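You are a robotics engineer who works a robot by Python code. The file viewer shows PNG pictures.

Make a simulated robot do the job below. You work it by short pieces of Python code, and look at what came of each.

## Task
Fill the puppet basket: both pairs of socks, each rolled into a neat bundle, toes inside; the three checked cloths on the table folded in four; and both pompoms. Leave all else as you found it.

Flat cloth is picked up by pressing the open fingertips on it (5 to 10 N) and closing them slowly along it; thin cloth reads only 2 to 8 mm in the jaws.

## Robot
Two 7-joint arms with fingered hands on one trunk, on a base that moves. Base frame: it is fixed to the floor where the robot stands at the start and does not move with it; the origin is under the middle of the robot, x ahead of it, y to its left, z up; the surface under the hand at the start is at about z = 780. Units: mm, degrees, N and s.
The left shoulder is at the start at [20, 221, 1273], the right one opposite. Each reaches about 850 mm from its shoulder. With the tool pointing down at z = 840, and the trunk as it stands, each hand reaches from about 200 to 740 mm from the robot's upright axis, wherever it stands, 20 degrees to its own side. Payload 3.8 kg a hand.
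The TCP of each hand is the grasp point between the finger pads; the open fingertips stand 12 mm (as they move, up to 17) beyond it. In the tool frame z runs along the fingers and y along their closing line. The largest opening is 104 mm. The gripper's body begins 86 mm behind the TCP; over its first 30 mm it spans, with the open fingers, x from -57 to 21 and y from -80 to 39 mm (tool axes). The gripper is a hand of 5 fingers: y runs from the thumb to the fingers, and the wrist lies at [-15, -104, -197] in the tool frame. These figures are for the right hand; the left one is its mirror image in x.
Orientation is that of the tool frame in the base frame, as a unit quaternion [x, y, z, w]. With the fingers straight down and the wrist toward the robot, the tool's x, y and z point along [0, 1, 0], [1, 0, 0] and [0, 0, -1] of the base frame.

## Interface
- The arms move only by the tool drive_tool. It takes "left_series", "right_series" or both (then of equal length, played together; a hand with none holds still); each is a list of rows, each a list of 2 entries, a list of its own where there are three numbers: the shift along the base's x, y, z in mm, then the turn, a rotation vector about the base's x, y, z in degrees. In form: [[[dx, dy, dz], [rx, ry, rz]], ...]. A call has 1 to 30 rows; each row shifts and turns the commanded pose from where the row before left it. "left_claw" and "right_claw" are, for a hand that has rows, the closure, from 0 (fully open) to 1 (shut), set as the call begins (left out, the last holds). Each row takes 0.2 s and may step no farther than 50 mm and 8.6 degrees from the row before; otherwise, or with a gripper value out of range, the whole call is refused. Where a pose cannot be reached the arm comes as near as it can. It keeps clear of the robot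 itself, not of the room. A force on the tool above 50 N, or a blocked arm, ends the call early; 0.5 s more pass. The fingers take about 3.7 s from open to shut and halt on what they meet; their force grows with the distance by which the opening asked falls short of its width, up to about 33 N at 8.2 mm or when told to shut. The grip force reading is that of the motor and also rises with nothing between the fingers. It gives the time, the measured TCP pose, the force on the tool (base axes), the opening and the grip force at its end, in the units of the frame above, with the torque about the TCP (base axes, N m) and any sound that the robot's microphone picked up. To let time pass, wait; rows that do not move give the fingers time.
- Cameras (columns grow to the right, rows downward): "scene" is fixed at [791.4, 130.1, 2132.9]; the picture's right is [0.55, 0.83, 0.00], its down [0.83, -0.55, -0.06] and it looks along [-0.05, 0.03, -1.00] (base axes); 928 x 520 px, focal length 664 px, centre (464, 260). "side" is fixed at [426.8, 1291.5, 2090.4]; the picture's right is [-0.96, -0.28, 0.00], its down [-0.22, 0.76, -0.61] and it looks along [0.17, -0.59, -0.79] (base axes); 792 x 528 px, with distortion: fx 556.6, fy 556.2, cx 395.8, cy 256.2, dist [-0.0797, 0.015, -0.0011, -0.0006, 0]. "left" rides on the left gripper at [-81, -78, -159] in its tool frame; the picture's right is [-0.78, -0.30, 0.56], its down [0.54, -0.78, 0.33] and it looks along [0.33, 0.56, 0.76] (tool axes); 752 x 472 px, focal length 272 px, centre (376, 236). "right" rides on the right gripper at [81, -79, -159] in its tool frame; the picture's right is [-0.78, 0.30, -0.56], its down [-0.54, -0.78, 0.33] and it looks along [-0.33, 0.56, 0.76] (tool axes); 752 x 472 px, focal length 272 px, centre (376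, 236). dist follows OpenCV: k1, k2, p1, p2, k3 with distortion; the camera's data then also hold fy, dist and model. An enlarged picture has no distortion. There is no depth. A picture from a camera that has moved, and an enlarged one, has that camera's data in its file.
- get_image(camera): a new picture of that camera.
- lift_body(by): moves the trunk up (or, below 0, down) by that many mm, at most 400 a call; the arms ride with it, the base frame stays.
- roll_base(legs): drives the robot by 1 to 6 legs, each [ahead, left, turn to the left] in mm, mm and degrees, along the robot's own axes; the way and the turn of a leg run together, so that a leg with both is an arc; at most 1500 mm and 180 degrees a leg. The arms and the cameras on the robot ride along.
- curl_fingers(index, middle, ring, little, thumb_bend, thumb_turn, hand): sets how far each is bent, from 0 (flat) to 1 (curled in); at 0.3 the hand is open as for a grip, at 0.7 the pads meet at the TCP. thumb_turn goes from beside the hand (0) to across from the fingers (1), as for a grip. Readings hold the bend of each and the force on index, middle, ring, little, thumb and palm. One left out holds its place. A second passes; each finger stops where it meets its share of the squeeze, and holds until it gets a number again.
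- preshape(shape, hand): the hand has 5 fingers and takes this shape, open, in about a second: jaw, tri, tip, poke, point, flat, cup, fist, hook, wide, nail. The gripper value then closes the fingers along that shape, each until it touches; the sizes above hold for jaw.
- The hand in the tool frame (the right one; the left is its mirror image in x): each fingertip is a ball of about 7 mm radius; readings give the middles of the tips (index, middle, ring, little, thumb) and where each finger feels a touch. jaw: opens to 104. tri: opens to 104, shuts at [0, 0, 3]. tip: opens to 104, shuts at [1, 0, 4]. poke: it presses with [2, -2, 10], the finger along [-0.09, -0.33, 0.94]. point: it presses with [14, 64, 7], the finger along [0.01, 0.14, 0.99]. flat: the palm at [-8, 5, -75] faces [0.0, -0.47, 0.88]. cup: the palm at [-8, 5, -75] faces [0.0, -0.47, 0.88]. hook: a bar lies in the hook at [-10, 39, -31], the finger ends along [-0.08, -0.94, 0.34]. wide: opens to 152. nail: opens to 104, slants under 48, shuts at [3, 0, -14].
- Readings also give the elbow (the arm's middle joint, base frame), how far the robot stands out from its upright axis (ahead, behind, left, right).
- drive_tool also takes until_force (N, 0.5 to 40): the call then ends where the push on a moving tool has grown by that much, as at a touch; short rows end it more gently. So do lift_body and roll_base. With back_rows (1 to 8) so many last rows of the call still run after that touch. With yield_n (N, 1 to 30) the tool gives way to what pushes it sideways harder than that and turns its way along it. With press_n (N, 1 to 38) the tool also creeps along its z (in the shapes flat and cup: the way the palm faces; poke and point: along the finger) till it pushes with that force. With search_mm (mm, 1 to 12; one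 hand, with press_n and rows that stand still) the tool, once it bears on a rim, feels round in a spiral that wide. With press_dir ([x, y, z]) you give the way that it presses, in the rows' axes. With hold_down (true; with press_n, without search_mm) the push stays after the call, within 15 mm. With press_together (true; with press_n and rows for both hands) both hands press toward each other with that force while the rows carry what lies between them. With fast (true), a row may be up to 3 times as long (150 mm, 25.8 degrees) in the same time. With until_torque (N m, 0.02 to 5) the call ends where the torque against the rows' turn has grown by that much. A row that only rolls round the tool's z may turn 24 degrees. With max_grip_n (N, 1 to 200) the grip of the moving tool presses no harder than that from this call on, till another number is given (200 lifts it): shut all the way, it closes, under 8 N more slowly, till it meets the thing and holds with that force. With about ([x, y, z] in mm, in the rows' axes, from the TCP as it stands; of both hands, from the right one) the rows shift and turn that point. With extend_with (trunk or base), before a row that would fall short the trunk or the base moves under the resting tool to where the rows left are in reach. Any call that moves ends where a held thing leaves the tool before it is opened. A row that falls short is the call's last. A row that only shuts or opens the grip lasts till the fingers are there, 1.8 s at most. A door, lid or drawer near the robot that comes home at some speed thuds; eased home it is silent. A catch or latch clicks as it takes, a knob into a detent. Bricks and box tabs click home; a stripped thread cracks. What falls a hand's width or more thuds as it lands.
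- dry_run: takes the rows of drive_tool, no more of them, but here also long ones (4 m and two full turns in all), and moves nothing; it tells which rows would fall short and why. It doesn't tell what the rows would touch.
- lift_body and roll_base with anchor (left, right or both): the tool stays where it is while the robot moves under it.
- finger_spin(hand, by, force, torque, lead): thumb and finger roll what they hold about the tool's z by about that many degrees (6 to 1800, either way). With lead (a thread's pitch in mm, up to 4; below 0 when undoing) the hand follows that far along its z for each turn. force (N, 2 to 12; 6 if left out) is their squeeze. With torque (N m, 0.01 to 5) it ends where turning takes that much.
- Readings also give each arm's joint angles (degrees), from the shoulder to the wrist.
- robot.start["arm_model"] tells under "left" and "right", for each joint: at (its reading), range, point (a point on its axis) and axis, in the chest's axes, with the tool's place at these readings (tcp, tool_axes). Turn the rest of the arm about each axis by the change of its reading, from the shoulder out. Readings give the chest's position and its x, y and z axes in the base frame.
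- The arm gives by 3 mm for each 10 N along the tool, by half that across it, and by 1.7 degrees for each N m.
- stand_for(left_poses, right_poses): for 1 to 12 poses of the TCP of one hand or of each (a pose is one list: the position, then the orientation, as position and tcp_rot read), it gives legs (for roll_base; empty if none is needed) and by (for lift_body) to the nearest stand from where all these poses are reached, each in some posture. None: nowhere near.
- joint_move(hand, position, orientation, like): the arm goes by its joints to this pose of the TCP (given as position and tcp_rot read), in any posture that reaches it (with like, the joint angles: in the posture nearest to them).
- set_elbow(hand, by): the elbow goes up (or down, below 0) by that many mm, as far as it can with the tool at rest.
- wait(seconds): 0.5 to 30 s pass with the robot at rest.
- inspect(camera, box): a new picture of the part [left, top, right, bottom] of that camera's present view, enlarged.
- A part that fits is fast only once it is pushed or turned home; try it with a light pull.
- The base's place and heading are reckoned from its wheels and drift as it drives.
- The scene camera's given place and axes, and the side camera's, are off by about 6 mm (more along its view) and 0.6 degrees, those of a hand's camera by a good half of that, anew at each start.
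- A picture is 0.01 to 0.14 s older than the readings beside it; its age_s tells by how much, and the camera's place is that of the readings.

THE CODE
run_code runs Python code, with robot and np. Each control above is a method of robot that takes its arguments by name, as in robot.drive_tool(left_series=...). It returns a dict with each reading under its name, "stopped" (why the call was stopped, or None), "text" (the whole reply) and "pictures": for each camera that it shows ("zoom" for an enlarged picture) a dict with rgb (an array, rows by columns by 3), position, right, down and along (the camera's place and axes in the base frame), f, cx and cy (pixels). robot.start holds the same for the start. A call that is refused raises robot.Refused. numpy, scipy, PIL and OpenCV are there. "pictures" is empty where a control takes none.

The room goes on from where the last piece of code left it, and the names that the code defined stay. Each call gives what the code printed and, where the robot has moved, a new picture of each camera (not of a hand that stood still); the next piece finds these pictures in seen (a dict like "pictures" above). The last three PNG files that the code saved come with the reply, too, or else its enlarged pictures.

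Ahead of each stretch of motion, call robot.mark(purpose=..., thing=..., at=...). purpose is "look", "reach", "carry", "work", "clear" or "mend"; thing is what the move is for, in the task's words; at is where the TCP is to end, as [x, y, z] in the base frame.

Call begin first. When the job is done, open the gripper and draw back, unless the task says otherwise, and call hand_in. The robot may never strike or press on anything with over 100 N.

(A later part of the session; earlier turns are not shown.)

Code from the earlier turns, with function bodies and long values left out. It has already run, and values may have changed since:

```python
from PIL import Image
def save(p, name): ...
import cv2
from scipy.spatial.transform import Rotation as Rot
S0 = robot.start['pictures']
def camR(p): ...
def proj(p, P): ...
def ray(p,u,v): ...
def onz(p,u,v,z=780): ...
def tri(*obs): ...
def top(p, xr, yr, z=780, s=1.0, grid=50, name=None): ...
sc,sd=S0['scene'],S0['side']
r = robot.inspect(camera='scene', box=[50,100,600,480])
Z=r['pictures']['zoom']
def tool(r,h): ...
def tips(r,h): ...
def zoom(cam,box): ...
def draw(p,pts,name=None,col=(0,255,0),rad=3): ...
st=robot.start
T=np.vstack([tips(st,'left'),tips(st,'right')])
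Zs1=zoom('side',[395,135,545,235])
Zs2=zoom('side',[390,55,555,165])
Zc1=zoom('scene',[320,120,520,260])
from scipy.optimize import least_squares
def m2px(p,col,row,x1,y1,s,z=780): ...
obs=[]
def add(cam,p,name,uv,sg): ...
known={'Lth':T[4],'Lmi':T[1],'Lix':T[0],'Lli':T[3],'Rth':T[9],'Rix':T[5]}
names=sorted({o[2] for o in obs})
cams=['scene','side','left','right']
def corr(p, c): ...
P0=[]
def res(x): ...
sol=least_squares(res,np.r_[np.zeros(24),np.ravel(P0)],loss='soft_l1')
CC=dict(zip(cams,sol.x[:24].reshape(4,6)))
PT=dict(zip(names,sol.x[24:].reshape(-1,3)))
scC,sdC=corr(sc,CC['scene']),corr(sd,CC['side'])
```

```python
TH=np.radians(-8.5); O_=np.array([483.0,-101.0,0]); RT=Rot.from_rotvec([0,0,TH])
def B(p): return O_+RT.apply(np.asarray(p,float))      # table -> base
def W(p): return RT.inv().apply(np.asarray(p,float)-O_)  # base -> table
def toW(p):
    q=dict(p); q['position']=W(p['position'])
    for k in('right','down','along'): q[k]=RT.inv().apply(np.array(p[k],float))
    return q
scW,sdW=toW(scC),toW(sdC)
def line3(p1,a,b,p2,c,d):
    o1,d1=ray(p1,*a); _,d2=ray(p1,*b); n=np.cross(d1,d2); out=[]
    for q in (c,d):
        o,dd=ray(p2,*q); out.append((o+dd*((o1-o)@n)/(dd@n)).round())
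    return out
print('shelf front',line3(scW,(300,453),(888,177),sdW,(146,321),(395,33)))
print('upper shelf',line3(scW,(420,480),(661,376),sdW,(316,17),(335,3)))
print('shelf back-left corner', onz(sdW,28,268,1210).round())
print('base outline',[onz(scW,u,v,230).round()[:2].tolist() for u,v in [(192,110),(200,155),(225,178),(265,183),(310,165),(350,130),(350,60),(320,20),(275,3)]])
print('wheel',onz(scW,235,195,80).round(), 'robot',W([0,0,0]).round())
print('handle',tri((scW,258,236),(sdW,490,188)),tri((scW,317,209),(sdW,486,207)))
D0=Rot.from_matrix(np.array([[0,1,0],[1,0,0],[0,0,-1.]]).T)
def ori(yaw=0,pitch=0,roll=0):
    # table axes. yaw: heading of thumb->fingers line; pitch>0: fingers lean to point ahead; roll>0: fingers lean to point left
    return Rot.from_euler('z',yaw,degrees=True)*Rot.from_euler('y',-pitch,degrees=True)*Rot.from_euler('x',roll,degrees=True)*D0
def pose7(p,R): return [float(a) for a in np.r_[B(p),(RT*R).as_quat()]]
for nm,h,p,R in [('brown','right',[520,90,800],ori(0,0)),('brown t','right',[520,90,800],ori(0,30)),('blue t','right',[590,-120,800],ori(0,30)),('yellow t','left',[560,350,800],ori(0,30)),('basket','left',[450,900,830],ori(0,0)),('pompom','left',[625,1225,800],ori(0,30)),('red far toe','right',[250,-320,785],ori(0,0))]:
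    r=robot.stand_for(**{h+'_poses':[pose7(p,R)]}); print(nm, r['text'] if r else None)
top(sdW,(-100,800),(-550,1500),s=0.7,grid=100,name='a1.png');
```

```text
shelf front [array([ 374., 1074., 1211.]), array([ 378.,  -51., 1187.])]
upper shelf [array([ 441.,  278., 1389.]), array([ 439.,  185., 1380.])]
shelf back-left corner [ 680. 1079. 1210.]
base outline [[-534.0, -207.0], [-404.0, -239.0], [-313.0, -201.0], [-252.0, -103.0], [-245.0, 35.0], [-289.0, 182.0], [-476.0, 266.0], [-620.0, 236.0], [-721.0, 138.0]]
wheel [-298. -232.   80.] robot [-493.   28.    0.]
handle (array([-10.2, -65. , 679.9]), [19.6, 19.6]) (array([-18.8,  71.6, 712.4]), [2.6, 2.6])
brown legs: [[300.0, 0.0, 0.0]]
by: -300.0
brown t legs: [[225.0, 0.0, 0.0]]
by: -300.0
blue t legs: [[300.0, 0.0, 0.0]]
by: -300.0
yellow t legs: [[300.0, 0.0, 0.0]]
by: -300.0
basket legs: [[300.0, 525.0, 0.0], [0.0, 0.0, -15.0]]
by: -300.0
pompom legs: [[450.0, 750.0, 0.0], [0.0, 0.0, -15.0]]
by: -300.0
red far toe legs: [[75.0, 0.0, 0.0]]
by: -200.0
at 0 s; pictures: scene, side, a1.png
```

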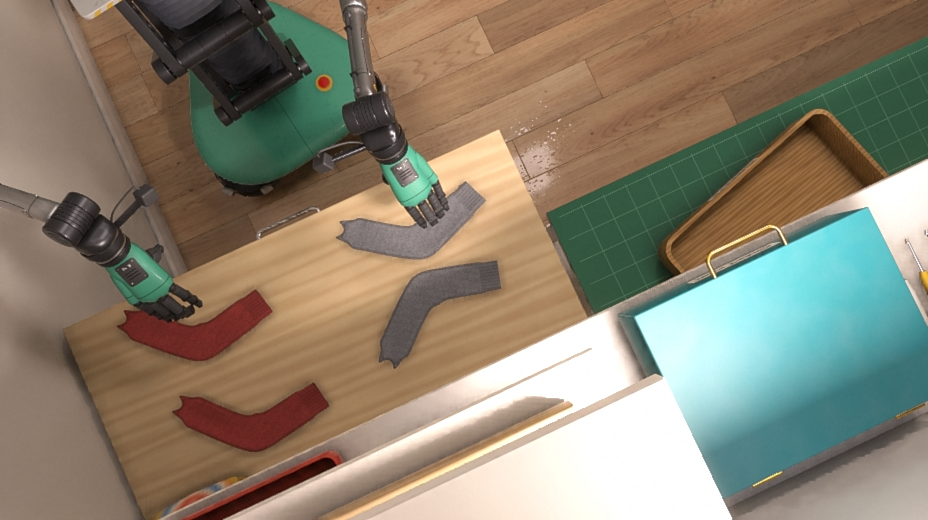

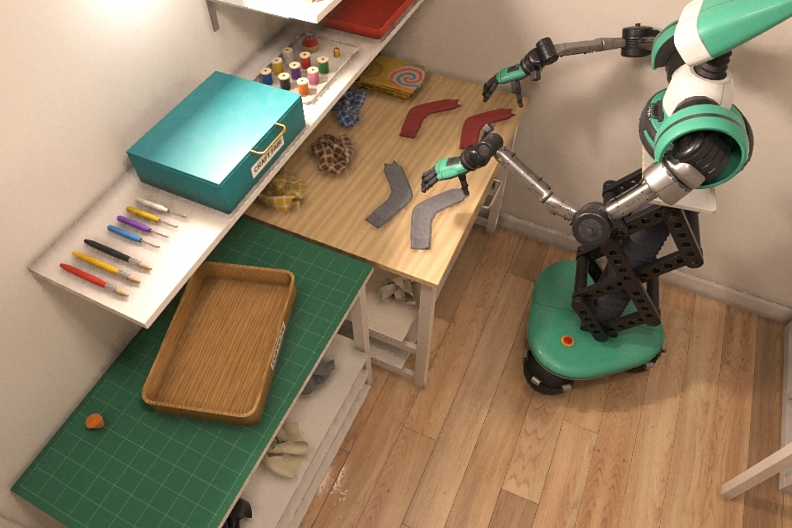

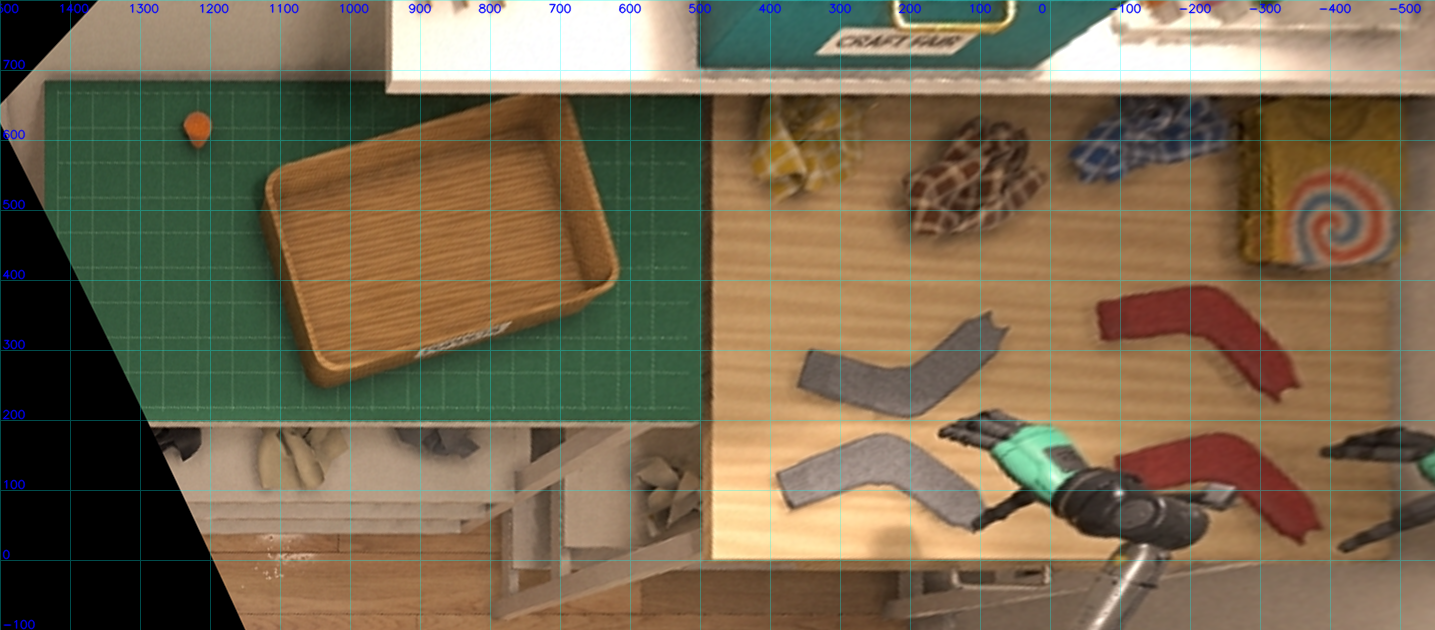

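```python
AM=robot.start['arm_model']
def fk(h,q):
    m=AM[h]; R=np.eye(3); t=np.zeros(3); pts=[]
    for i in range(7):
        a=np.array(m['axis'][i],float); a/=np.linalg.norm(a); p=np.array(m['point'][i],float)
        pts.append(R@p+t)
        Ri=Rot.from_rotvec(a*np.radians(q[i]-m['at'][i])).as_matrix()
        t=t+R@(p-Ri@p); R=R@Ri
    return R@np.array(m['tcp'])+t, R@np.array(m['tool_axes']).T, np.array(pts)
def chest(stand):  # stand = (u, v, heading, chest z) in table axes
    Rz=Rot.from_euler('z',stand[2],degrees=True)
    return np.array([stand[0],stand[1],stand[3]])+Rz.apply([-19.7,0,0]), (Rz*Rot.from_euler('y',2,degrees=True)).as_matrix()
def ik(h,p,R,stand,q0,w=0.02):
    c,Rc=chest(stand); pt=Rc.T@(np.array(p,float)-c); Rt=Rc.T@R.as_matrix()
    rg=np.array(AM[h]['range']); q0=np.clip(np.array(q0,float),rg[:,0]+2.1,rg[:,1]-2.1)
    def f(q):
        a,Ra,_=fk(h,q)
        return np.r_[a-pt, 3*np.degrees(Rot.from_matrix(Ra@Rt.T).as_rotvec()), w*(q-q0)]
    s=least_squares(f,q0,bounds=(rg[:,0]+2,rg[:,1]-2),max_nfev=60)
    e=f(s.x); pts=(Rc@fk(h,s.x)[2].T).T+c
    return s.x, np.linalg.norm(e[:3]), np.linalg.norm(e[3:6])/3, pts
def chain(h,poses,stand,q0):
    q=q0
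    for p,R in poses:
        q,ep,er,pts=ik(h,p,R,stand,q)
        print(np.round(p),q.round(),'err',round(ep,1),round(er,1),'elbow',pts[3].round(),'wrist',pts[5].round())
    return q
qR=st['right_joint angles']; qL=st['left_joint angles']
stand=(-330,40,0,1274)
seq=[([250,-320,790],ori(47,0)),([45,-355,790],ori(47,0)),([45,-355,790],ori(47,30)),([100,-300,800],ori(47,-50)),([150,-240,800],ori(80,35)),([150,-200,800],ori(100,-50)),([130,-150,810],ori(102,35)),([120,-100,810],ori(102,-50)),([60,110,790],ori(53,30)),([150,235,800],ori(80,-50)),([110,330,810],ori(110,35)),([100,380,810],ori(110,-50))]
print('as is'); chain('right',seq,stand,qR)
print('unflipped'); chain('right',seq,stand,[30,30,-30,100,30,-70,30])
print('left'); chain('left',[([336,-80,790],ori(-78,0)),([117,-105,790],ori(-78,0))],stand,qL);
```

```text
as is
[ 250 -320  790] [  73.   29. -145.   24. -162.  -47.  -98.] err 0.6 0.5 elbow [ -69. -308. 1164.] wrist [ 189. -408.  986.]
[  45 -355  790] [  89.   74. -145.   88. -162.  -20. -133.] err 9.8 5.8 elbow [-213. -457. 1244.] wrist [ -34. -444.  968.]
[  45 -355  790] [  66.   70. -133.   70. -137.  -56. -155.] err 0.0 0.0 elbow [-211. -448. 1203.] wrist [ -73. -503.  909.]
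[ 100 -300  800] [  95.   35. -145.   83.  -93.   49. -170.] err 14.2 13.1 elbow [ -59. -333. 1263.] wrist [ 119. -221. 1010.]
[ 150 -240  800] [  57.   28. -145.   11. -135.  -90. -134.] err 2.9 1.3 elbow [-105. -301. 1101.] wrist [ 125. -435.  906.]
[ 150 -200  800] [  60.   16. -145.    4. -162.  -70. -135.] err 77.3 54.1 elbow [ -82. -246. 1100.] wrist [ 188. -341.  936.]
[ 130 -150  810] [  60.   19. -138.   11. -156.  -96. -136.] err 4.2 1.8 elbow [ -80. -255. 1106.] wrist [ 177. -339.  919.]
[ 120 -100  810] [  60.    8. -145.    4. -162.  -74. -126.] err 82.2 61.3 elbow [ -76. -204. 1097.] wrist [ 203. -252.  929.]
[ 60 110 790] [  16.   29.  -62.   93. -162.    9. -170.] err 0.4 0.5 elbow [-229. -298. 1016.] wrist [-40. -51. 909.]
[150 235 800] [  74.  -21. -118.   46. -107.   55. -170.] err 54.2 29.1 elbow [ -63.  -52. 1180.] wrist [  64.  214. 1033.]
[110 330 810] [  62.  -21. -128.   20. -162.  -47. -125.] err 36.8 12.6 elbow [ -90.  -55. 1125.] wrist [121. 120. 943.]
[100 380 810] [  72.  -21. -116.   60. -134.   42. -170.] err 89.7 45.2 elbow [ -68.  -51. 1169.] wrist [ -24.  242. 1026.]
unflipped
[ 250 -320  790] [ 48.  24. -10.  25.  63. -62. -81.] err 0.1 0.0 elbow [ -96. -296. 1108.] wrist [ 190. -406.  987.]
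[  45 -355  790] [-10.  35.  14.  88.  71. -68. -67.] err 0.0 0.0 elbow [-329. -356. 1038.] wrist [ -15. -442.  987.]
[  45 -355  790] [  -6.   24.   29.   70.   95.  -77. -100.] err 0.0 0.0 elbow [-322. -314. 1011.] wrist [ -73. -503.  909.]
[ 100 -300  800] [ 29.  21. -18.  66.  18. -99. -41.] err 0.0 0.0 elbow [-158. -275. 1040.] wrist [ 168. -249. 1007.]
[ 150 -240  800] [  46.   22.   19.   11.   67.  -96. -126.] err 2.9 1.3 elbow [-105. -301. 1100.] wrist [ 125. -435.  906.]
[ 150 -200  800] [ 28.  11. -26.  72.   7. -94. -80.] err 0.0 0.0 elbow [-160. -223. 1024.] wrist [ 150. -115. 1007.]
[ 130 -150  810] [  50.   13.   16.   11.   54. -104. -129.] err 4.2 1.8 elbow [ -81. -255. 1106.] wrist [ 177. -339.  919.]
[ 120 -100  810] [ 24.  -0. -29.  76.  -2. -99. -75.] err 0.0 0.0 elbow [-175. -166. 1013.] wrist [ 117.  -15. 1017.]
[ 60 110 790] [-14. -21.  -4.  93.  48. -49. -86.] err 0.0 0.0 elbow [-356.  -75. 1003.] wrist [-42. -50. 909.]
[150 235 800] [ 62. -21. -90.  34.  58. -64. -20.] err 53.9 22.1 elbow [ -82.  -49. 1143.] wrist [ 101.  205. 1040.]
[110 330 810] [  55.  -21.  -89.   16.  149.  -49. -116.] err 35.7 12.4 elbow [-101.  -49. 1114.] wrist [122. 124. 945.]
[100 380 810] [ 57. -21. -90.  50.  47. -55. -36.] err 92.3 35.0 elbow [ -96.  -49. 1122.] wrist [  14.  252. 1044.]
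left
[336 -80 790] [ 61. -15. -55.  11.  81. -33. -75.] err 65.4 17.4 elbow [ -66.  161. 1145.] wrist [ 208.   49. 1001.]
[ 117 -105  790] [ 45.   1. -68.  58.  62. -47. -36.] err 0.0 0.0 elbow [-101.  240. 1068.] wrist [110.   0. 987.]
at 0 s; pictures: none, as the robot has not moved
```

```python
def zW(cam,box):
    return toW(corr(zoom(cam,box),CC[cam]))
def boxfor(pW,pts,m=10,W_=928,H_=520):
    uv=proj(pW,np.array(pts,float)); a=uv.min(0)-m; b=uv.max(0)+m
    return [max(0,int(a[0])),max(0,int(a[1])),min(W_,int(b[0])+1),min(H_,int(b[1])+1)]
def stop_(ur,vr,z=783,s=2.5,grid=20,name='a1.png'):
    p=zW('scene',boxfor(scW,[[u,v,z] for u in ur for v in vr],2))
    top(p,ur,vr,z,s,grid,name); return p
def sideview(c,r=150,name='a2.png'):
    c=np.array(c,float); uv=proj(sdW,c); d=np.linalg.norm(c-sdW['position']); k=r/d*556
    p=zW('side',[max(0,uv[0]-k*1.5),max(0,uv[1]-k),min(792,uv[0]+k*1.5),min(528,uv[1]+k)])
    if name: save(p,name)
    return p
p1=stop_((0,420),(-420,-20),s=2.3,name='a1.png')
p2=stop_((0,400),(20,420),s=2.3,name='a2.png')
p3=zW('scene',[0,120,260,400]); 
im=draw(p3,[[u,v,z] for u in (-500,-400,-300,-200,-100) for v,z in ((-510,0),)],None,(0,255,0))
for q in proj(p3,np.array([[u,-525,z] for u in(-500,-400,-300,-200,-100) for z in (80,)],float)): cv2.circle(im,(int(q[0]),int(q[1])),3,(255,0,0),1)
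Image.fromarray(im).save('a3.png')
```

```text
at 0 s; pictures: a1.png, a2.png, a3.png
```

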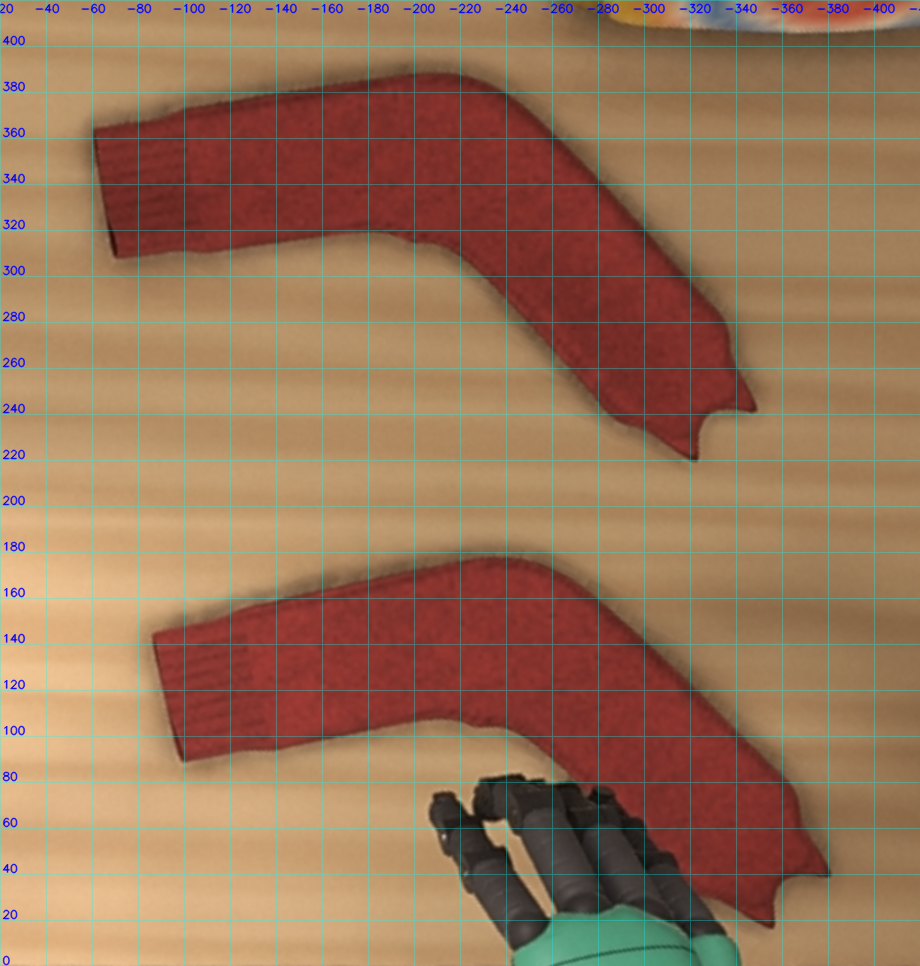

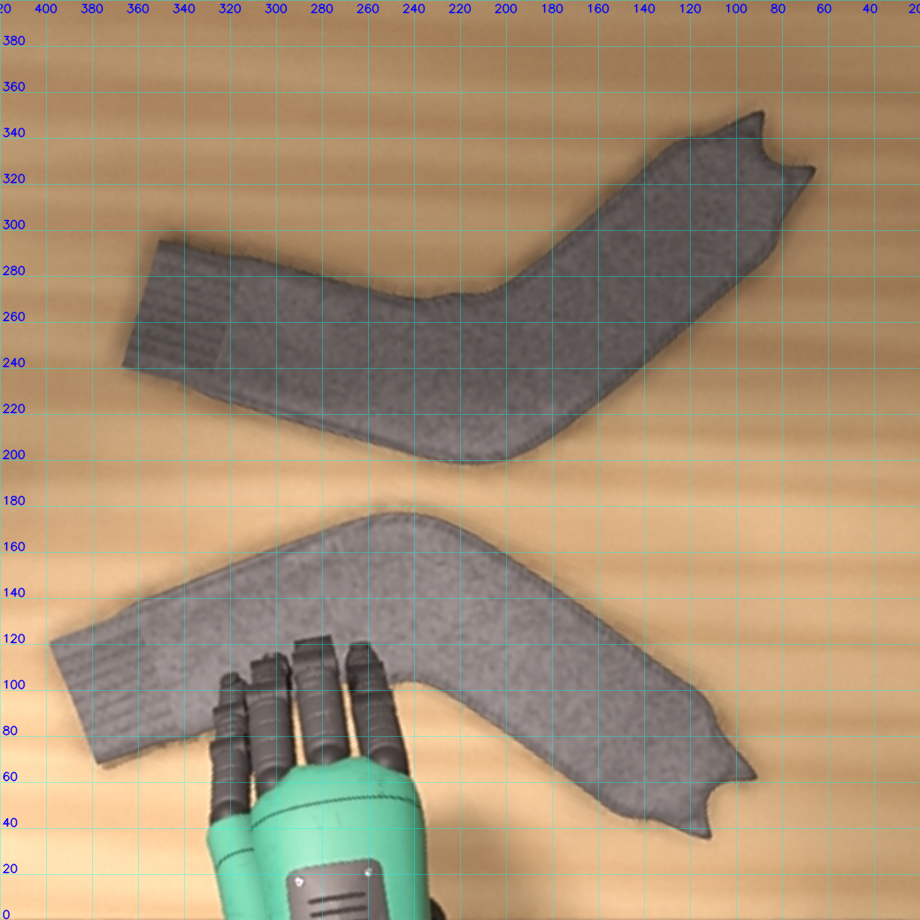

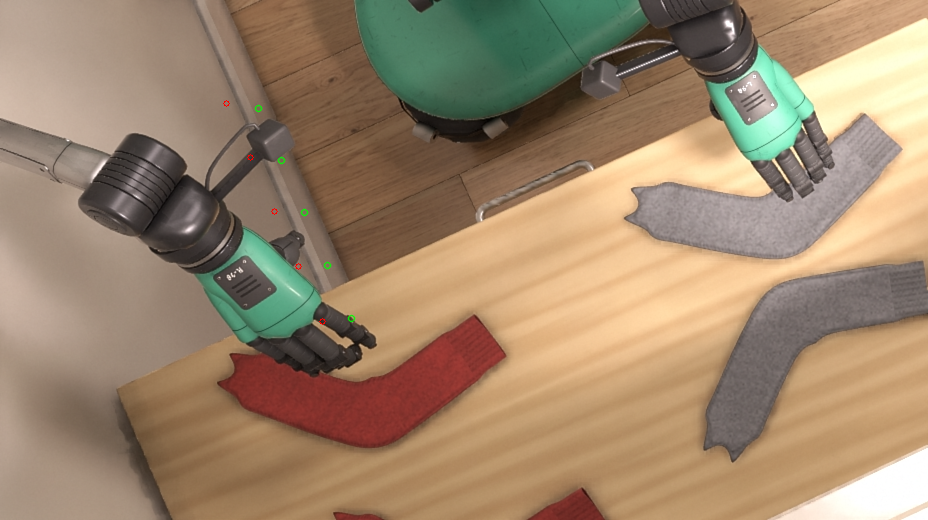

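```python
stand=(-300,-40,0,1174)
q0R=[30,25,-20,80,30,-70,10]
print('right'); chain('right',[([270,-297,880],ori(30,0)),([270,-297,790],ori(44,0)),([170,-310,850],ori(45,0)),([66,-328,800],ori(48,0)),([50,-347,790],ori(45,0)),([100,-300,800],ori(47,-50)),([85,-312,790],ori(47,25)),([150,-240,810],ori(80,35)),([150,-200,810],ori(100,-50)),([130,-150,810],ori(102,35)),([120,-100,810],ori(102,-50))],stand,q0R)
for yw in(-8,-30,-45):
    print('left',yw); chain('left',[([342,-110,790],ori(yw,0)),([126,-136,800],ori(yw+4,0))],stand,qL)
# joint move path check at the start stand
s0=(-493,28,8.2,1274)
def rel(p,R,a,b):
    Ra=Rot.from_euler('z',a[2],degrees=True); Rb=Rot.from_euler('z',b[2],degrees=True)
    D=Rb*Ra.inv()
    return D.apply(np.array(p,float)-[a[0],a[1],a[3]])+[b[0],b[1],b[3]], D*R
pR,RR=rel([230,-300,870],ori(35,0),stand,s0)
q1,ep,er,pts=ik('right',pR,RR,s0,q0R); print(pR,q1.round(),ep,er)
c,Rc=chest(s0)
for t in np.linspace(0,1,9):
    q=np.array(qR)*(1-t)+q1*t; a,Ra,pts=fk('right',q)
    print((Rc@a+c).round(),'elbow',(Rc@pts[3]+c).round(),'wrist',(Rc@pts[5]+c).round(),'cam',(Rc@(a+Ra@[81,-79,-159])+c).round())
```

```text
right
[ 270 -297  880] [ 34.  33. -15.  88.  49. -76. -17.] err 0.0 0.0 elbow [-122. -412.  977.] wrist [ 187. -362. 1077.]
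[ 270 -297  790] [ 33.  29. -17.  73.  57. -69. -41.] err 0.0 0.0 elbow [-123. -396.  965.] wrist [ 205. -380.  987.]
[ 170 -310  850] [ 14.  39.  -4. 104.  62. -78. -31.] err 0.0 0.0 elbow [-206. -445.  957.] wrist [ 107. -394. 1047.]
[  66 -328  800] [-14.  37.  12. 118.  64. -74. -40.] err 0.0 0.0 elbow [-317. -443.  946.] wrist [   7. -416.  997.]
[  50 -347  790] [-20.  36.  17. 119.  64. -73. -42.] err 0.0 0.0 elbow [-340. -439.  947.] wrist [ -13. -431.  987.]
[ 100 -300  800] [  34.   32.  -36.   91.   39. -113.  -17.] err 0.0 0.0 elbow [-122. -399.  968.] wrist [ 168. -249. 1007.]
[  85 -312  790] [-11.   7.  29. 110.  71. -80. -71.] err 0.0 0.0 elbow [-320. -311.  886.] wrist [ -25. -452.  925.]
[ 150 -240  810] [  17.   12.   17.   79.   80. -100.  -87.] err 0.0 0.0 elbow [-181. -331.  905.] wrist [ 130. -438.  912.]
[ 150 -200  810] [  36.   15.  -41.   90.   21. -113.  -63.] err 0.0 0.0 elbow [-101. -316.  947.] wrist [ 150. -115. 1017.]
[ 130 -150  810] [  25.    5.    8.   71.   74. -111.  -92.] err 0.0 0.0 elbow [-139. -290.  917.] wrist [ 186. -341.  912.]
[ 120 -100  810] [  42.    7.  -55.   86.   26. -113.  -49.] err 0.0 0.0 elbow [ -79. -272.  959.] wrist [ 117.  -15. 1017.]
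left -8
[ 342 -110  790] [ 56. -16. -34.  33.   1. -54.  30.] err 0.0 0.0 elbow [ -42.   83. 1033.] wrist [241. -81. 987.]
[ 126 -136  800] [ 21.  -4. -50.  97. -15. -86.  45.] err 0.0 0.0 elbow [-169.  137.  905.] wrist [  23. -114.  997.]
left -30
[ 342 -110  790] [ 57. -14. -28.  31.  18. -50.  -4.] err 0.0 0.0 elbow [ -35.   95. 1036.] wrist [259. -45. 987.]
[ 126 -136  800] [ 17.  -3. -43. 100.  -3. -78.  19.] err 0.0 0.0 elbow [-183.  145.  898.] wrist [ 39. -77. 997.]
left -45
[ 342 -110  790] [ 67. -18. -16.  13.  27. -46. -34.] err 0.7 0.2 elbow [ -18.   85. 1081.] wrist [277. -25. 987.]
[ 126 -136  800] [ 16.  -5. -37.  99.   6. -76.  -2.] err 0.0 0.0 elbow [-189.  139.  897.] wrist [ 57. -56. 997.]
[  68.66492514 -153.74848517  970.        ] [ 26.  36. -12.  96.  54. -77. -20.] 0.0033167662037537644 0.002545461499470815
[  39. -164.  965.] elbow [-308. -413. 1140.] wrist [ -64. -194. 1162.] cam [ -52.  -95. 1124.]
[  33.  -50. 1021.] elbow [-305. -405. 1130.] wrist [ -53. -196. 1167.] cam [ -30.  -97. 1199.]
[4.90e+01 1.00e+00 1.13e+03] elbow [-302. -396. 1120.] wrist [ -43. -198. 1171.] cam [   7. -148. 1250.]
[  95.  -30. 1234.] elbow [-299. -387. 1111.] wrist [ -34. -202. 1174.] cam [  45. -218. 1243.]
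[ 156. -118. 1272.] elbow [-297. -378. 1101.] wrist [ -25. -208. 1176.] cam [  63. -266. 1185.]
[ 201. -207. 1223.] elbow [-296. -368. 1092.] wrist [ -17. -214. 1176.] cam [  51. -265. 1113.]
[ 205. -247. 1118.] elbow [-295. -358. 1084.] wrist [ -10. -220. 1175.] cam [  16. -223. 1072.]
[ 157. -220. 1016.] elbow [-294. -347. 1075.] wrist [  -3. -228. 1172.] cam [ -21. -174. 1082.]
[  69. -154.  970.] elbow [-294. -337. 1067.] wrist [   3. -236. 1167.] cam [ -44. -149. 1129.]
at 0 s; pictures: none, as the robot has not moved
```

```python
from scipy.interpolate import PchipInterpolator
from scipy.spatial.transform import Slerp
S=dict(robot.start); DR=np.zeros(3)   # DR: odometry correction (du, dv, dtheta about robot), table axes
def upd(r):
    global S
    S.update({k:v for k,v in r.items() if k!='pictures'}); return r
def _rob():
    x,y,h=S['robot x, y, heading']; p=W([x,y,0]); return np.array([p[0],p[1],0.]),h+8.5
def Wt(p):   # told base frame -> true table frame
    c,_=_rob(); return Rot.from_euler('z',DR[2],degrees=True).apply(W(p)-c)+c+[DR[0],DR[1],0]
def Bt(p):
    c,_=_rob(); return B(Rot.from_euler('z',-DR[2],degrees=True).apply(np.asarray(p,float)-c-[DR[0],DR[1],0])+c)
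def RWt(): return Rot.from_euler('z',DR[2]+8.5,degrees=True)
def cur(h): return Wt(S[h+'_position']), RWt()*Rot.from_quat(S[h+'_tcp_rot'])
def ypr(R):
    e=(R*D0.inv()).as_euler('ZYX',degrees=True); return np.array([e[0],-e[1],e[2]]).round(1)
def standnow():
    c,h=_rob(); return (c[0]+DR[0],c[1]+DR[1],h+DR[2],S['chest position'][2])
def tipsW(h):
    p,R=cur(h); return p+R.apply(np.array(S[h+'_fingertips'],float))
def rep(r=None,hands=('left','right')):
    if r is not None and r.get('stopped'): print('STOPPED:',r['stopped'])
    if r is not None:
        for l in r['text'].split('\n'):
            k=l.split(':')[0]
            if not(k.startswith('left_') or k.startswith('right_') or k in('time_s','trunk travel left (down, up)','robot x, y, heading','stands out','chest position','chest axes')): print('  >',l[:300])
    for h in hands:
        p,R=cur(h); print(h,p.round(1),'ypr',ypr(R),'open',S[h+'_opening'],'grip',S[h+'_gripper_force'],'F',RWt().apply(S[h+'_ft_force']).round(1),'ff',S[h+'_finger forces'],'elbow',Wt(S[h+'_elbow']).round(),'q',np.round(S[h+'_joint angles']))
    print('t',S['time_s'],'stand',np.round(standnow(),1))
def mark(purpose,thing,at): robot.mark(purpose=purpose,thing=thing,at=[float(a) for a in Bt(at)])
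def plan(L=None,R=None,v=38,w=7.6,ramp=1.5,start=None):
    ways={h:[(start[h] if start else cur(h))]+[(np.array(p,float),r) for p,r in x] for h,x in(('left',L),('right',R)) if x}
    n=len(next(iter(ways.values()))); assert all(len(x)==n for x in ways.values())
    vs=np.broadcast_to(v,(n-1,)); d=[]
    for i in range(n-1):
        d.append(max([0.3]+[max(np.linalg.norm(x[i+1][0]-x[i][0])/vs[i],np.degrees((x[i+1][1]*x[i][1].inv()).magnitude())/w) for x in ways.values()]))
    s=np.r_[0,np.cumsum(d)]; N=max(1,int(np.ceil(s[-1]+ramp)))
    while True:
        k=np.arange(N)+0.5; wt=np.minimum(1,np.minimum(k,N-k)/max(ramp,0.5)); t=np.clip(np.r_[0,np.cumsum(wt)]/wt.sum()*s[-1],0,s[-1])
        out={}; ok=True
        for h,x in ways.items():
            P=PchipInterpolator(s,np.array([a[0] for a in x]))(t); Q=Slerp(s,Rot.concatenate([a[1] for a in x]))(t)
            dp=RWt().inv().apply(np.diff(P,axis=0)); dr=RWt().inv().apply(np.degrees((Q[1:]*Q[:-1].inv()).as_rotvec()))
            ok&=np.linalg.norm(dp,axis=1).max()<49 and np.linalg.norm(dr,axis=1).max()<8.5
            out[h]=[[a.round(3).tolist(),b.round(3).tolist()] for a,b in zip(dp,dr)]
        if ok: return out
        N+=1
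def dry(L=None,R=None,**k):
    rows=plan(L,R,**k); n=len(next(iter(rows.values())))
    if n>30: rows=plan(L,R,**{**k,'ramp':0.5})
    r=robot.dry_run(**{h+'_series':x[:30] for h,x in rows.items()}); print('dry',n,'rows:',r['text'][:600]); return r
def go(L=None,R=None,v=38,w=7.6,ramp=1.5,lc=None,rc=None,hold=0,**kw):
    rows=plan(L,R,v,w,ramp)
    for h in rows: rows[h]+=[[[0,0,0],[0,0,0]]]*hold
    n=len(next(iter(rows.values())))
    for i in range(0,n,30):
        a={h+'_series':x[i:i+30] for h,x in rows.items()}
        if lc is not None and i==0: a['left_claw']=float(lc)
        if rc is not None and i==0: a['right_claw']=float(rc)
        r=upd(robot.drive_tool(**a,**kw))
        if r['stopped']: print('STOPPED:',r['stopped']); break
    return r
def still(hands,n=1,lc=None,rc=None,**kw):
    a={h+'_series':[[[0,0,0],[0,0,0]]]*n for h in hands}
    if lc is not None: a['left_claw']=float(lc)
    if rc is not None: a['right_claw']=float(rc)
    r=upd(robot.drive_tool(**a,**kw))
    if r['stopped']: print('STOPPED:',r['stopped'])
    return r
def cl(o): return float(np.clip(1-o/104,0,1))
def leg(a,b):
    th=np.radians(b[2]-a[2]); d=Rot.from_euler('z',-(np.radians(a[2])+th/2)).apply([b[0]-a[0],b[1]-a[1],0])
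    k=1 if abs(th)<1e-6 else th/(2*np.sin(th/2))
    return [round(float(d[0]*k),1),round(float(d[1]*k),1),round(float(np.degrees(th)),2)]
def p7(p,R): return [float(a) for a in Bt(p)],[float(a) for a in (RWt().inv()*R).as_quat()]
stand=(-305,-5,-6,1174); s0=standnow()
pR,RR=rel([240,-290,875],ori(30,0),stand,s0)
q1,ep,er,pts=ik('right',pR,RR,s0,[26,28,-15,90,45,-75,-10]); print(pR,q1.round(),ep,er,pts[3].round())
mark('reach','far red sock',[270,-297,790])
pos,quat=p7(pR,RR)
try:
    r=upd(robot.joint_move(hand='right',position=pos,orientation=quat,like=[float(a) for a in q1])); rep(r)
except robot.Refused as e: print('refused',e)
print(leg(s0,stand))
```

```text
[ 105.02871768 -114.09052685  975.        ] [ 35.  29. -16.  86.  49. -78. -22.] 0.0016954752855540063 0.0011138123906866573 [-257. -295. 1072.]
left [ 72.3 261.5 932.1] ypr [ 8.2 -0.   0. ] open 103.7 grip 0.1 F [ 0.1 -0.2  0. ] ff [0.1, 0.0, 0.1, 0.1, 0.0, 0.0] elbow [-343.  331. 1042.] q [ 33.  13. -23.  86.  10. -76.  22.]
right [ 105.6 -114.4  974.4] ypr [44.1  0.2  0.2] open 103.7 grip 0.2 F [0.1 0.2 0. ] ff [0.0, 0.1, 0.0, 0.0, 0.0, 0.0] elbow [-257. -300. 1073.] q [ 35.  30. -16.  87.  50. -77. -21.]
t 4.5 stand [-493.2   28.5    8.2 1273.8]
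[188.0, -37.2, -14.2]
at 5 s; pictures: scene, right, side
```

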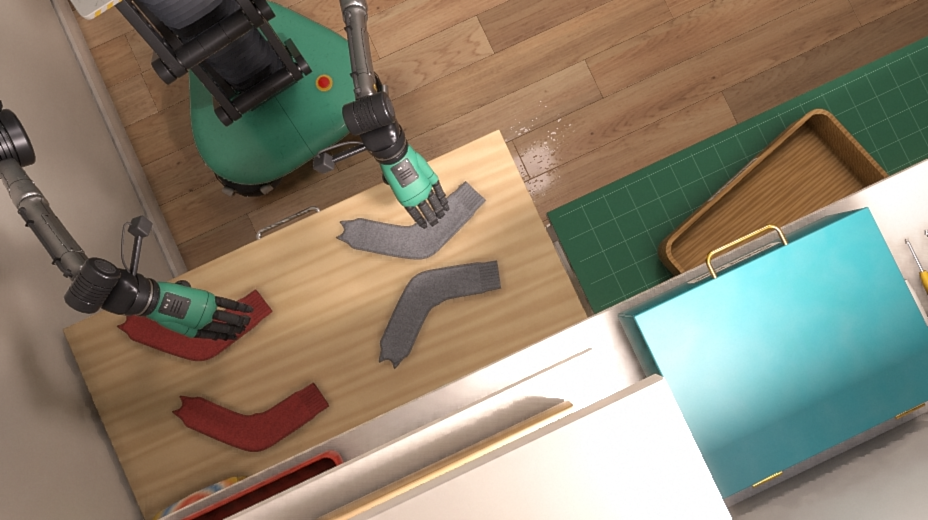

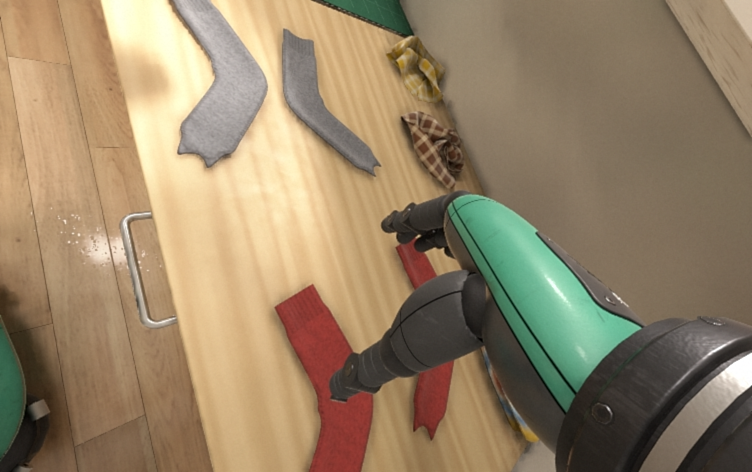

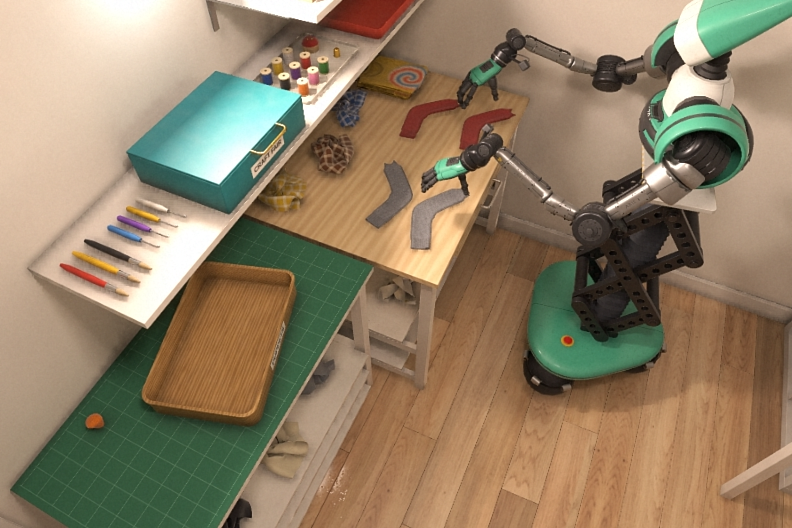

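```python
r=upd(robot.roll_base(legs=[leg(standnow(),stand)])); rep(r)
if not r['stopped']:
    r=upd(robot.lift_body(by=-90)); rep(r)
print(S['chest axes'],S['stands out'],S['trunk travel left (down, up)'])
```

```text
left [299.2  84.9 932. ] ypr [-5.9 -0.2 -0. ] open 103.7 grip 0.1 F [ 0.1 -0.2 -0.3] ff [0.0, 0.1, 0.0, 0.1, 0.0, 0.1] elbow [ -87.  253. 1042.] q [ 33.  13. -23.  86.  10. -76.  22.]
right [ 240.1 -287.4  973.8] ypr [30.1  0.1  0.1] open 103.7 grip 0.1 F [0.3 0.3 0. ] ff [0.1, 0.0, 0.0, 0.1, 0.0, 0.1] elbow [-156. -379. 1073.] q [ 35.  30. -16.  87.  50. -77. -21.]
t 7.1 stand [-309.    -4.2   -5.5 1273.8]
left [298.4  85.1 844.4] ypr [-5.9 -0.2 -0. ] open 103.7 grip 0.0 F [ 0.3 -0.1 -0.2] ff [0.0, 0.0, 0.0, 0.1, 0.0, 0.1] elbow [-87. 238. 931.] q [ 33.  10. -18.  93.   6. -80.  18.]
right [ 239.4 -286.5  885.9] ypr [30.1  0.1  0.1] open 103.7 grip 0.1 F [-0.2  0.1  0.1] ff [0.0, 0.1, 0.0, 0.0, 0.0, 0.1] elbow [-154. -400.  981.] q [ 37.  35. -18.  93.  53. -76. -17.]
t 8.8 stand [-309.    -4.1   -5.5 1182.3]
[[0.9644, -0.2415, -0.1079], [0.2429, 0.97, 0.0], [0.1047, -0.0262, 0.9942]] [670.0, 360.0, 330.0, 460.0] [-255.0, 202.0]
at 9 s; pictures: scene, right, left, side
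```

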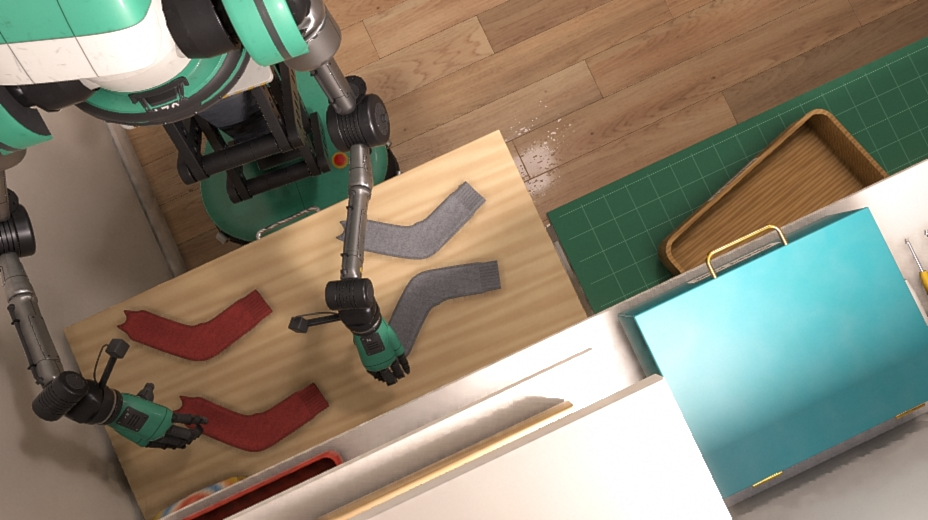

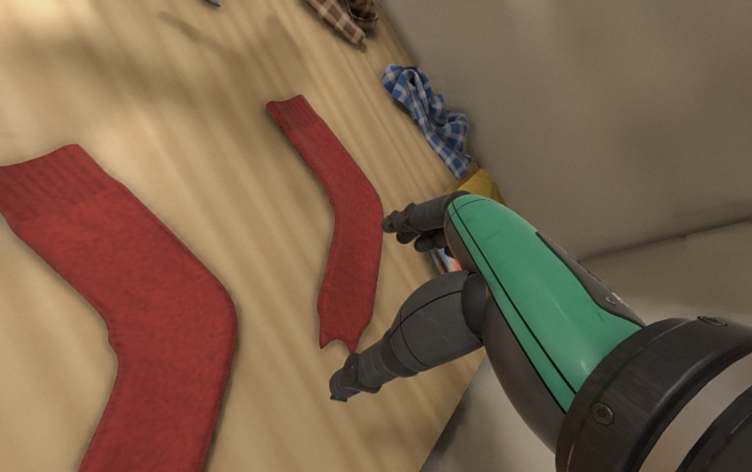

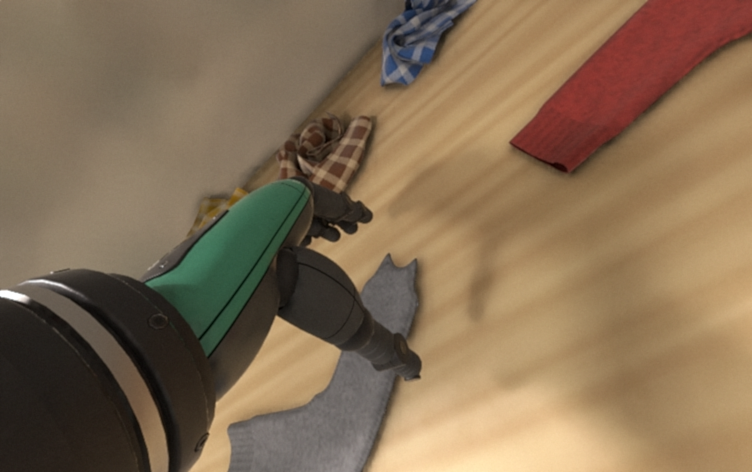

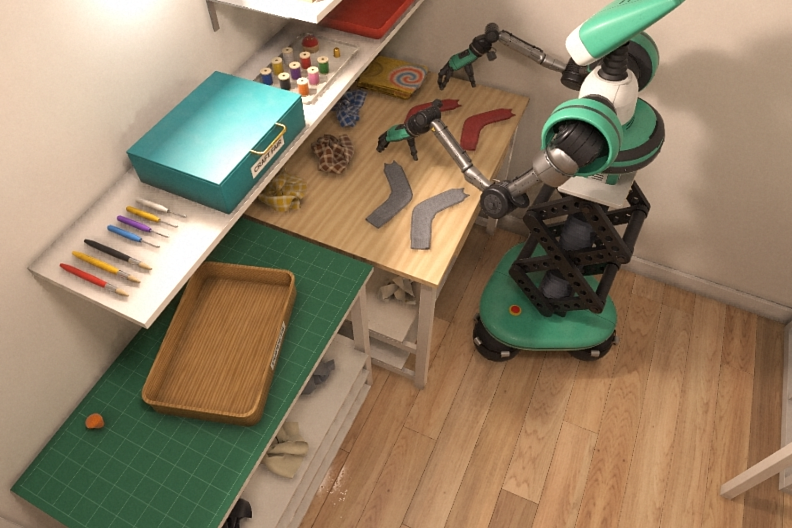

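```python
def hW(p,cam):
    p=corr(p,CC[cam]); q=dict(p); q['position']=Wt(p['position'])
    for k in('right','down','along'): q[k]=RWt().apply(np.array(p[k],float))
    return q
print(Wt(S['chest position']),standnow())
pr=hW(seen['right'],'right'); pl=hW(seen['left'],'left')
def mapmark(p,ur,vr,pts,z=784,s=2.3,name='a1.png',grid=20):
    im=top(p,ur,vr,z,s,grid)
    for q in pts: cv2.circle(im,(int(round((vr[1]-q[1])*s)),int(round((ur[1]-q[0])*s))),4,(0,255,0),1,cv2.LINE_AA)
    Image.fromarray(im).save(name)
LM={n:W(p) for n,p in PT.items()}
mapmark(pr,(40,420),(-420,-20),LM.values(),name='a1.png')
mapmark(pl,(160,460),(-240,200),LM.values(),name='a2.png')
z=zW('side',[360,10,560,180]); draw(z,np.vstack([tipsW('left'),tipsW('right')]),'a3.png');
```

```text
[-304.73276065   -3.4806013  1182.3       ] (np.float64(-308.98552886441075), np.float64(-4.1161817720310285), np.float64(-5.5), 1182.3)
at 9 s; pictures: a1.png, a2.png, a3.png
```

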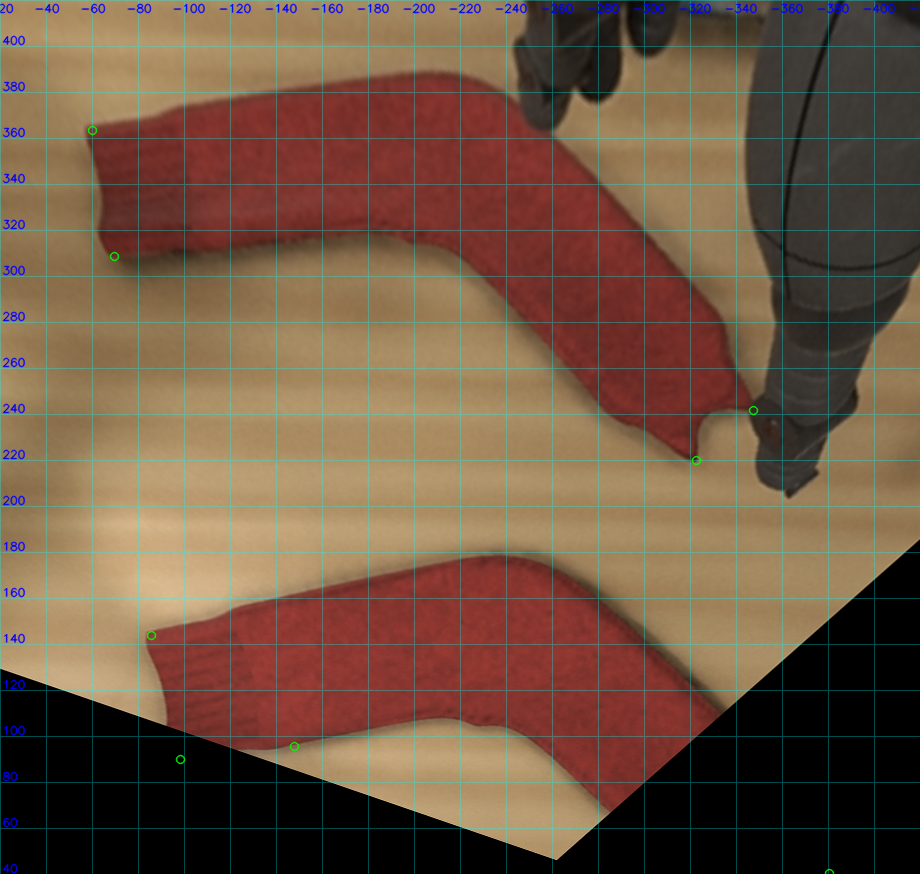

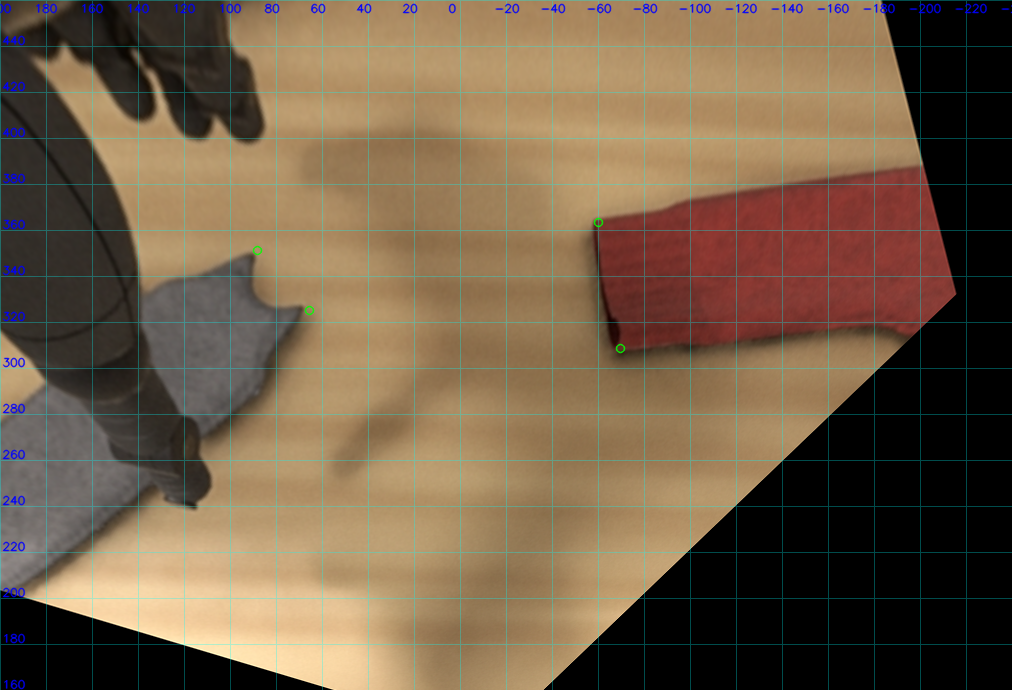

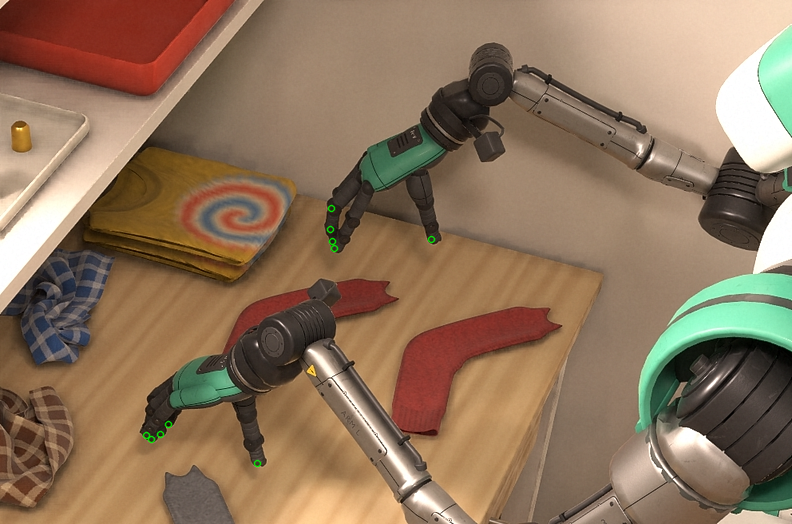

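```python
def chest(stand):
    Rz=Rot.from_euler('z',stand[2],degrees=True); d=1274-stand[3]
    return np.array([stand[0],stand[1],stand[3]])+Rz.apply([-19.7+0.262*d,0,0]), (Rz*Rot.from_euler('y',2+0.046*d,degrees=True)).as_matrix()
gL=(np.array([340,-110,806.]),ori(-30)); gR=(np.array([267,-294,806.]),ori(44))
Lw=[([333,-60,840],ori(-24)),gL]; Rw=[([262,-293,840],ori(41)),gR]
d=dry(Lw,Rw)
mark('reach','far red sock',[267,-294,795])
r=go(Lw,Rw,lc=cl(44),rc=cl(44),v=30); rep(r)
print(S['left_fingertips'],S['right_fingertips'])
```

```text
dry 8 rows: every row is in reach
left fingertips at the last pose, as now bent (base frame): [[845.0, -301.0, 802.0], [856.0, -288.0, 801.0], [867.0, -275.0, 805.0], [874.0, -262.0, 824.0], [757.0, -223.0, 802.0]]
right fingertips at the last pose, as now bent (base frame): [[747.0, -393.0, 802.0], [758.0, -406.0, 801.0], [768.0, -420.0, 805.0], [775.0, -434.0, 824.0], [655.0, -466.0, 803.0]]
  > left joints allow a turn about the tool's z of: [30.0, -50.0]
  > right joints allow a turn about the tool's z of: [160.0, -40.0]
left [ 339.8 -110.3  804.4] ypr [-30.1   0.3   0. ] open 43.3 grip 0.1 F [ 0.4 -0.2  0. ] ff [0.0, 0.0, 0.1, 0.0, 0.0, 0.0] elbow [  -4.  156. 1018.] q [ 59.  -2. -47.  49.  26. -55.  13.]
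right [ 267.3 -293.7  804.7] ypr [43.9 -0.   0. ] open 42.6 grip 0.1 F [-0.1  0.2  0.1] ff [0.0, 0.0, 0.0, 0.1, 0.0, 0.0] elbow [-127. -376.  982.] q [ 42.  29. -22.  71.  61. -70. -44.]
t 11.1 stand [-309.    -4.1   -5.5 1182.6]
[[-6.9, 28.8, 4.5], [10.9, 29.3, 4.2], [27.0, 30.2, -0.1], [42.2, 31.1, -12.4], [0.6, -30.2, 3.0]] [[6.0, 29.2, 3.7], [-10.8, 29.1, 4.2], [-27.0, 29.1, 0.3], [-43.2, 31.7, -12.3], [0.2, -29.6, 2.9]]
at 11 s; pictures: scene, right, left, side
```

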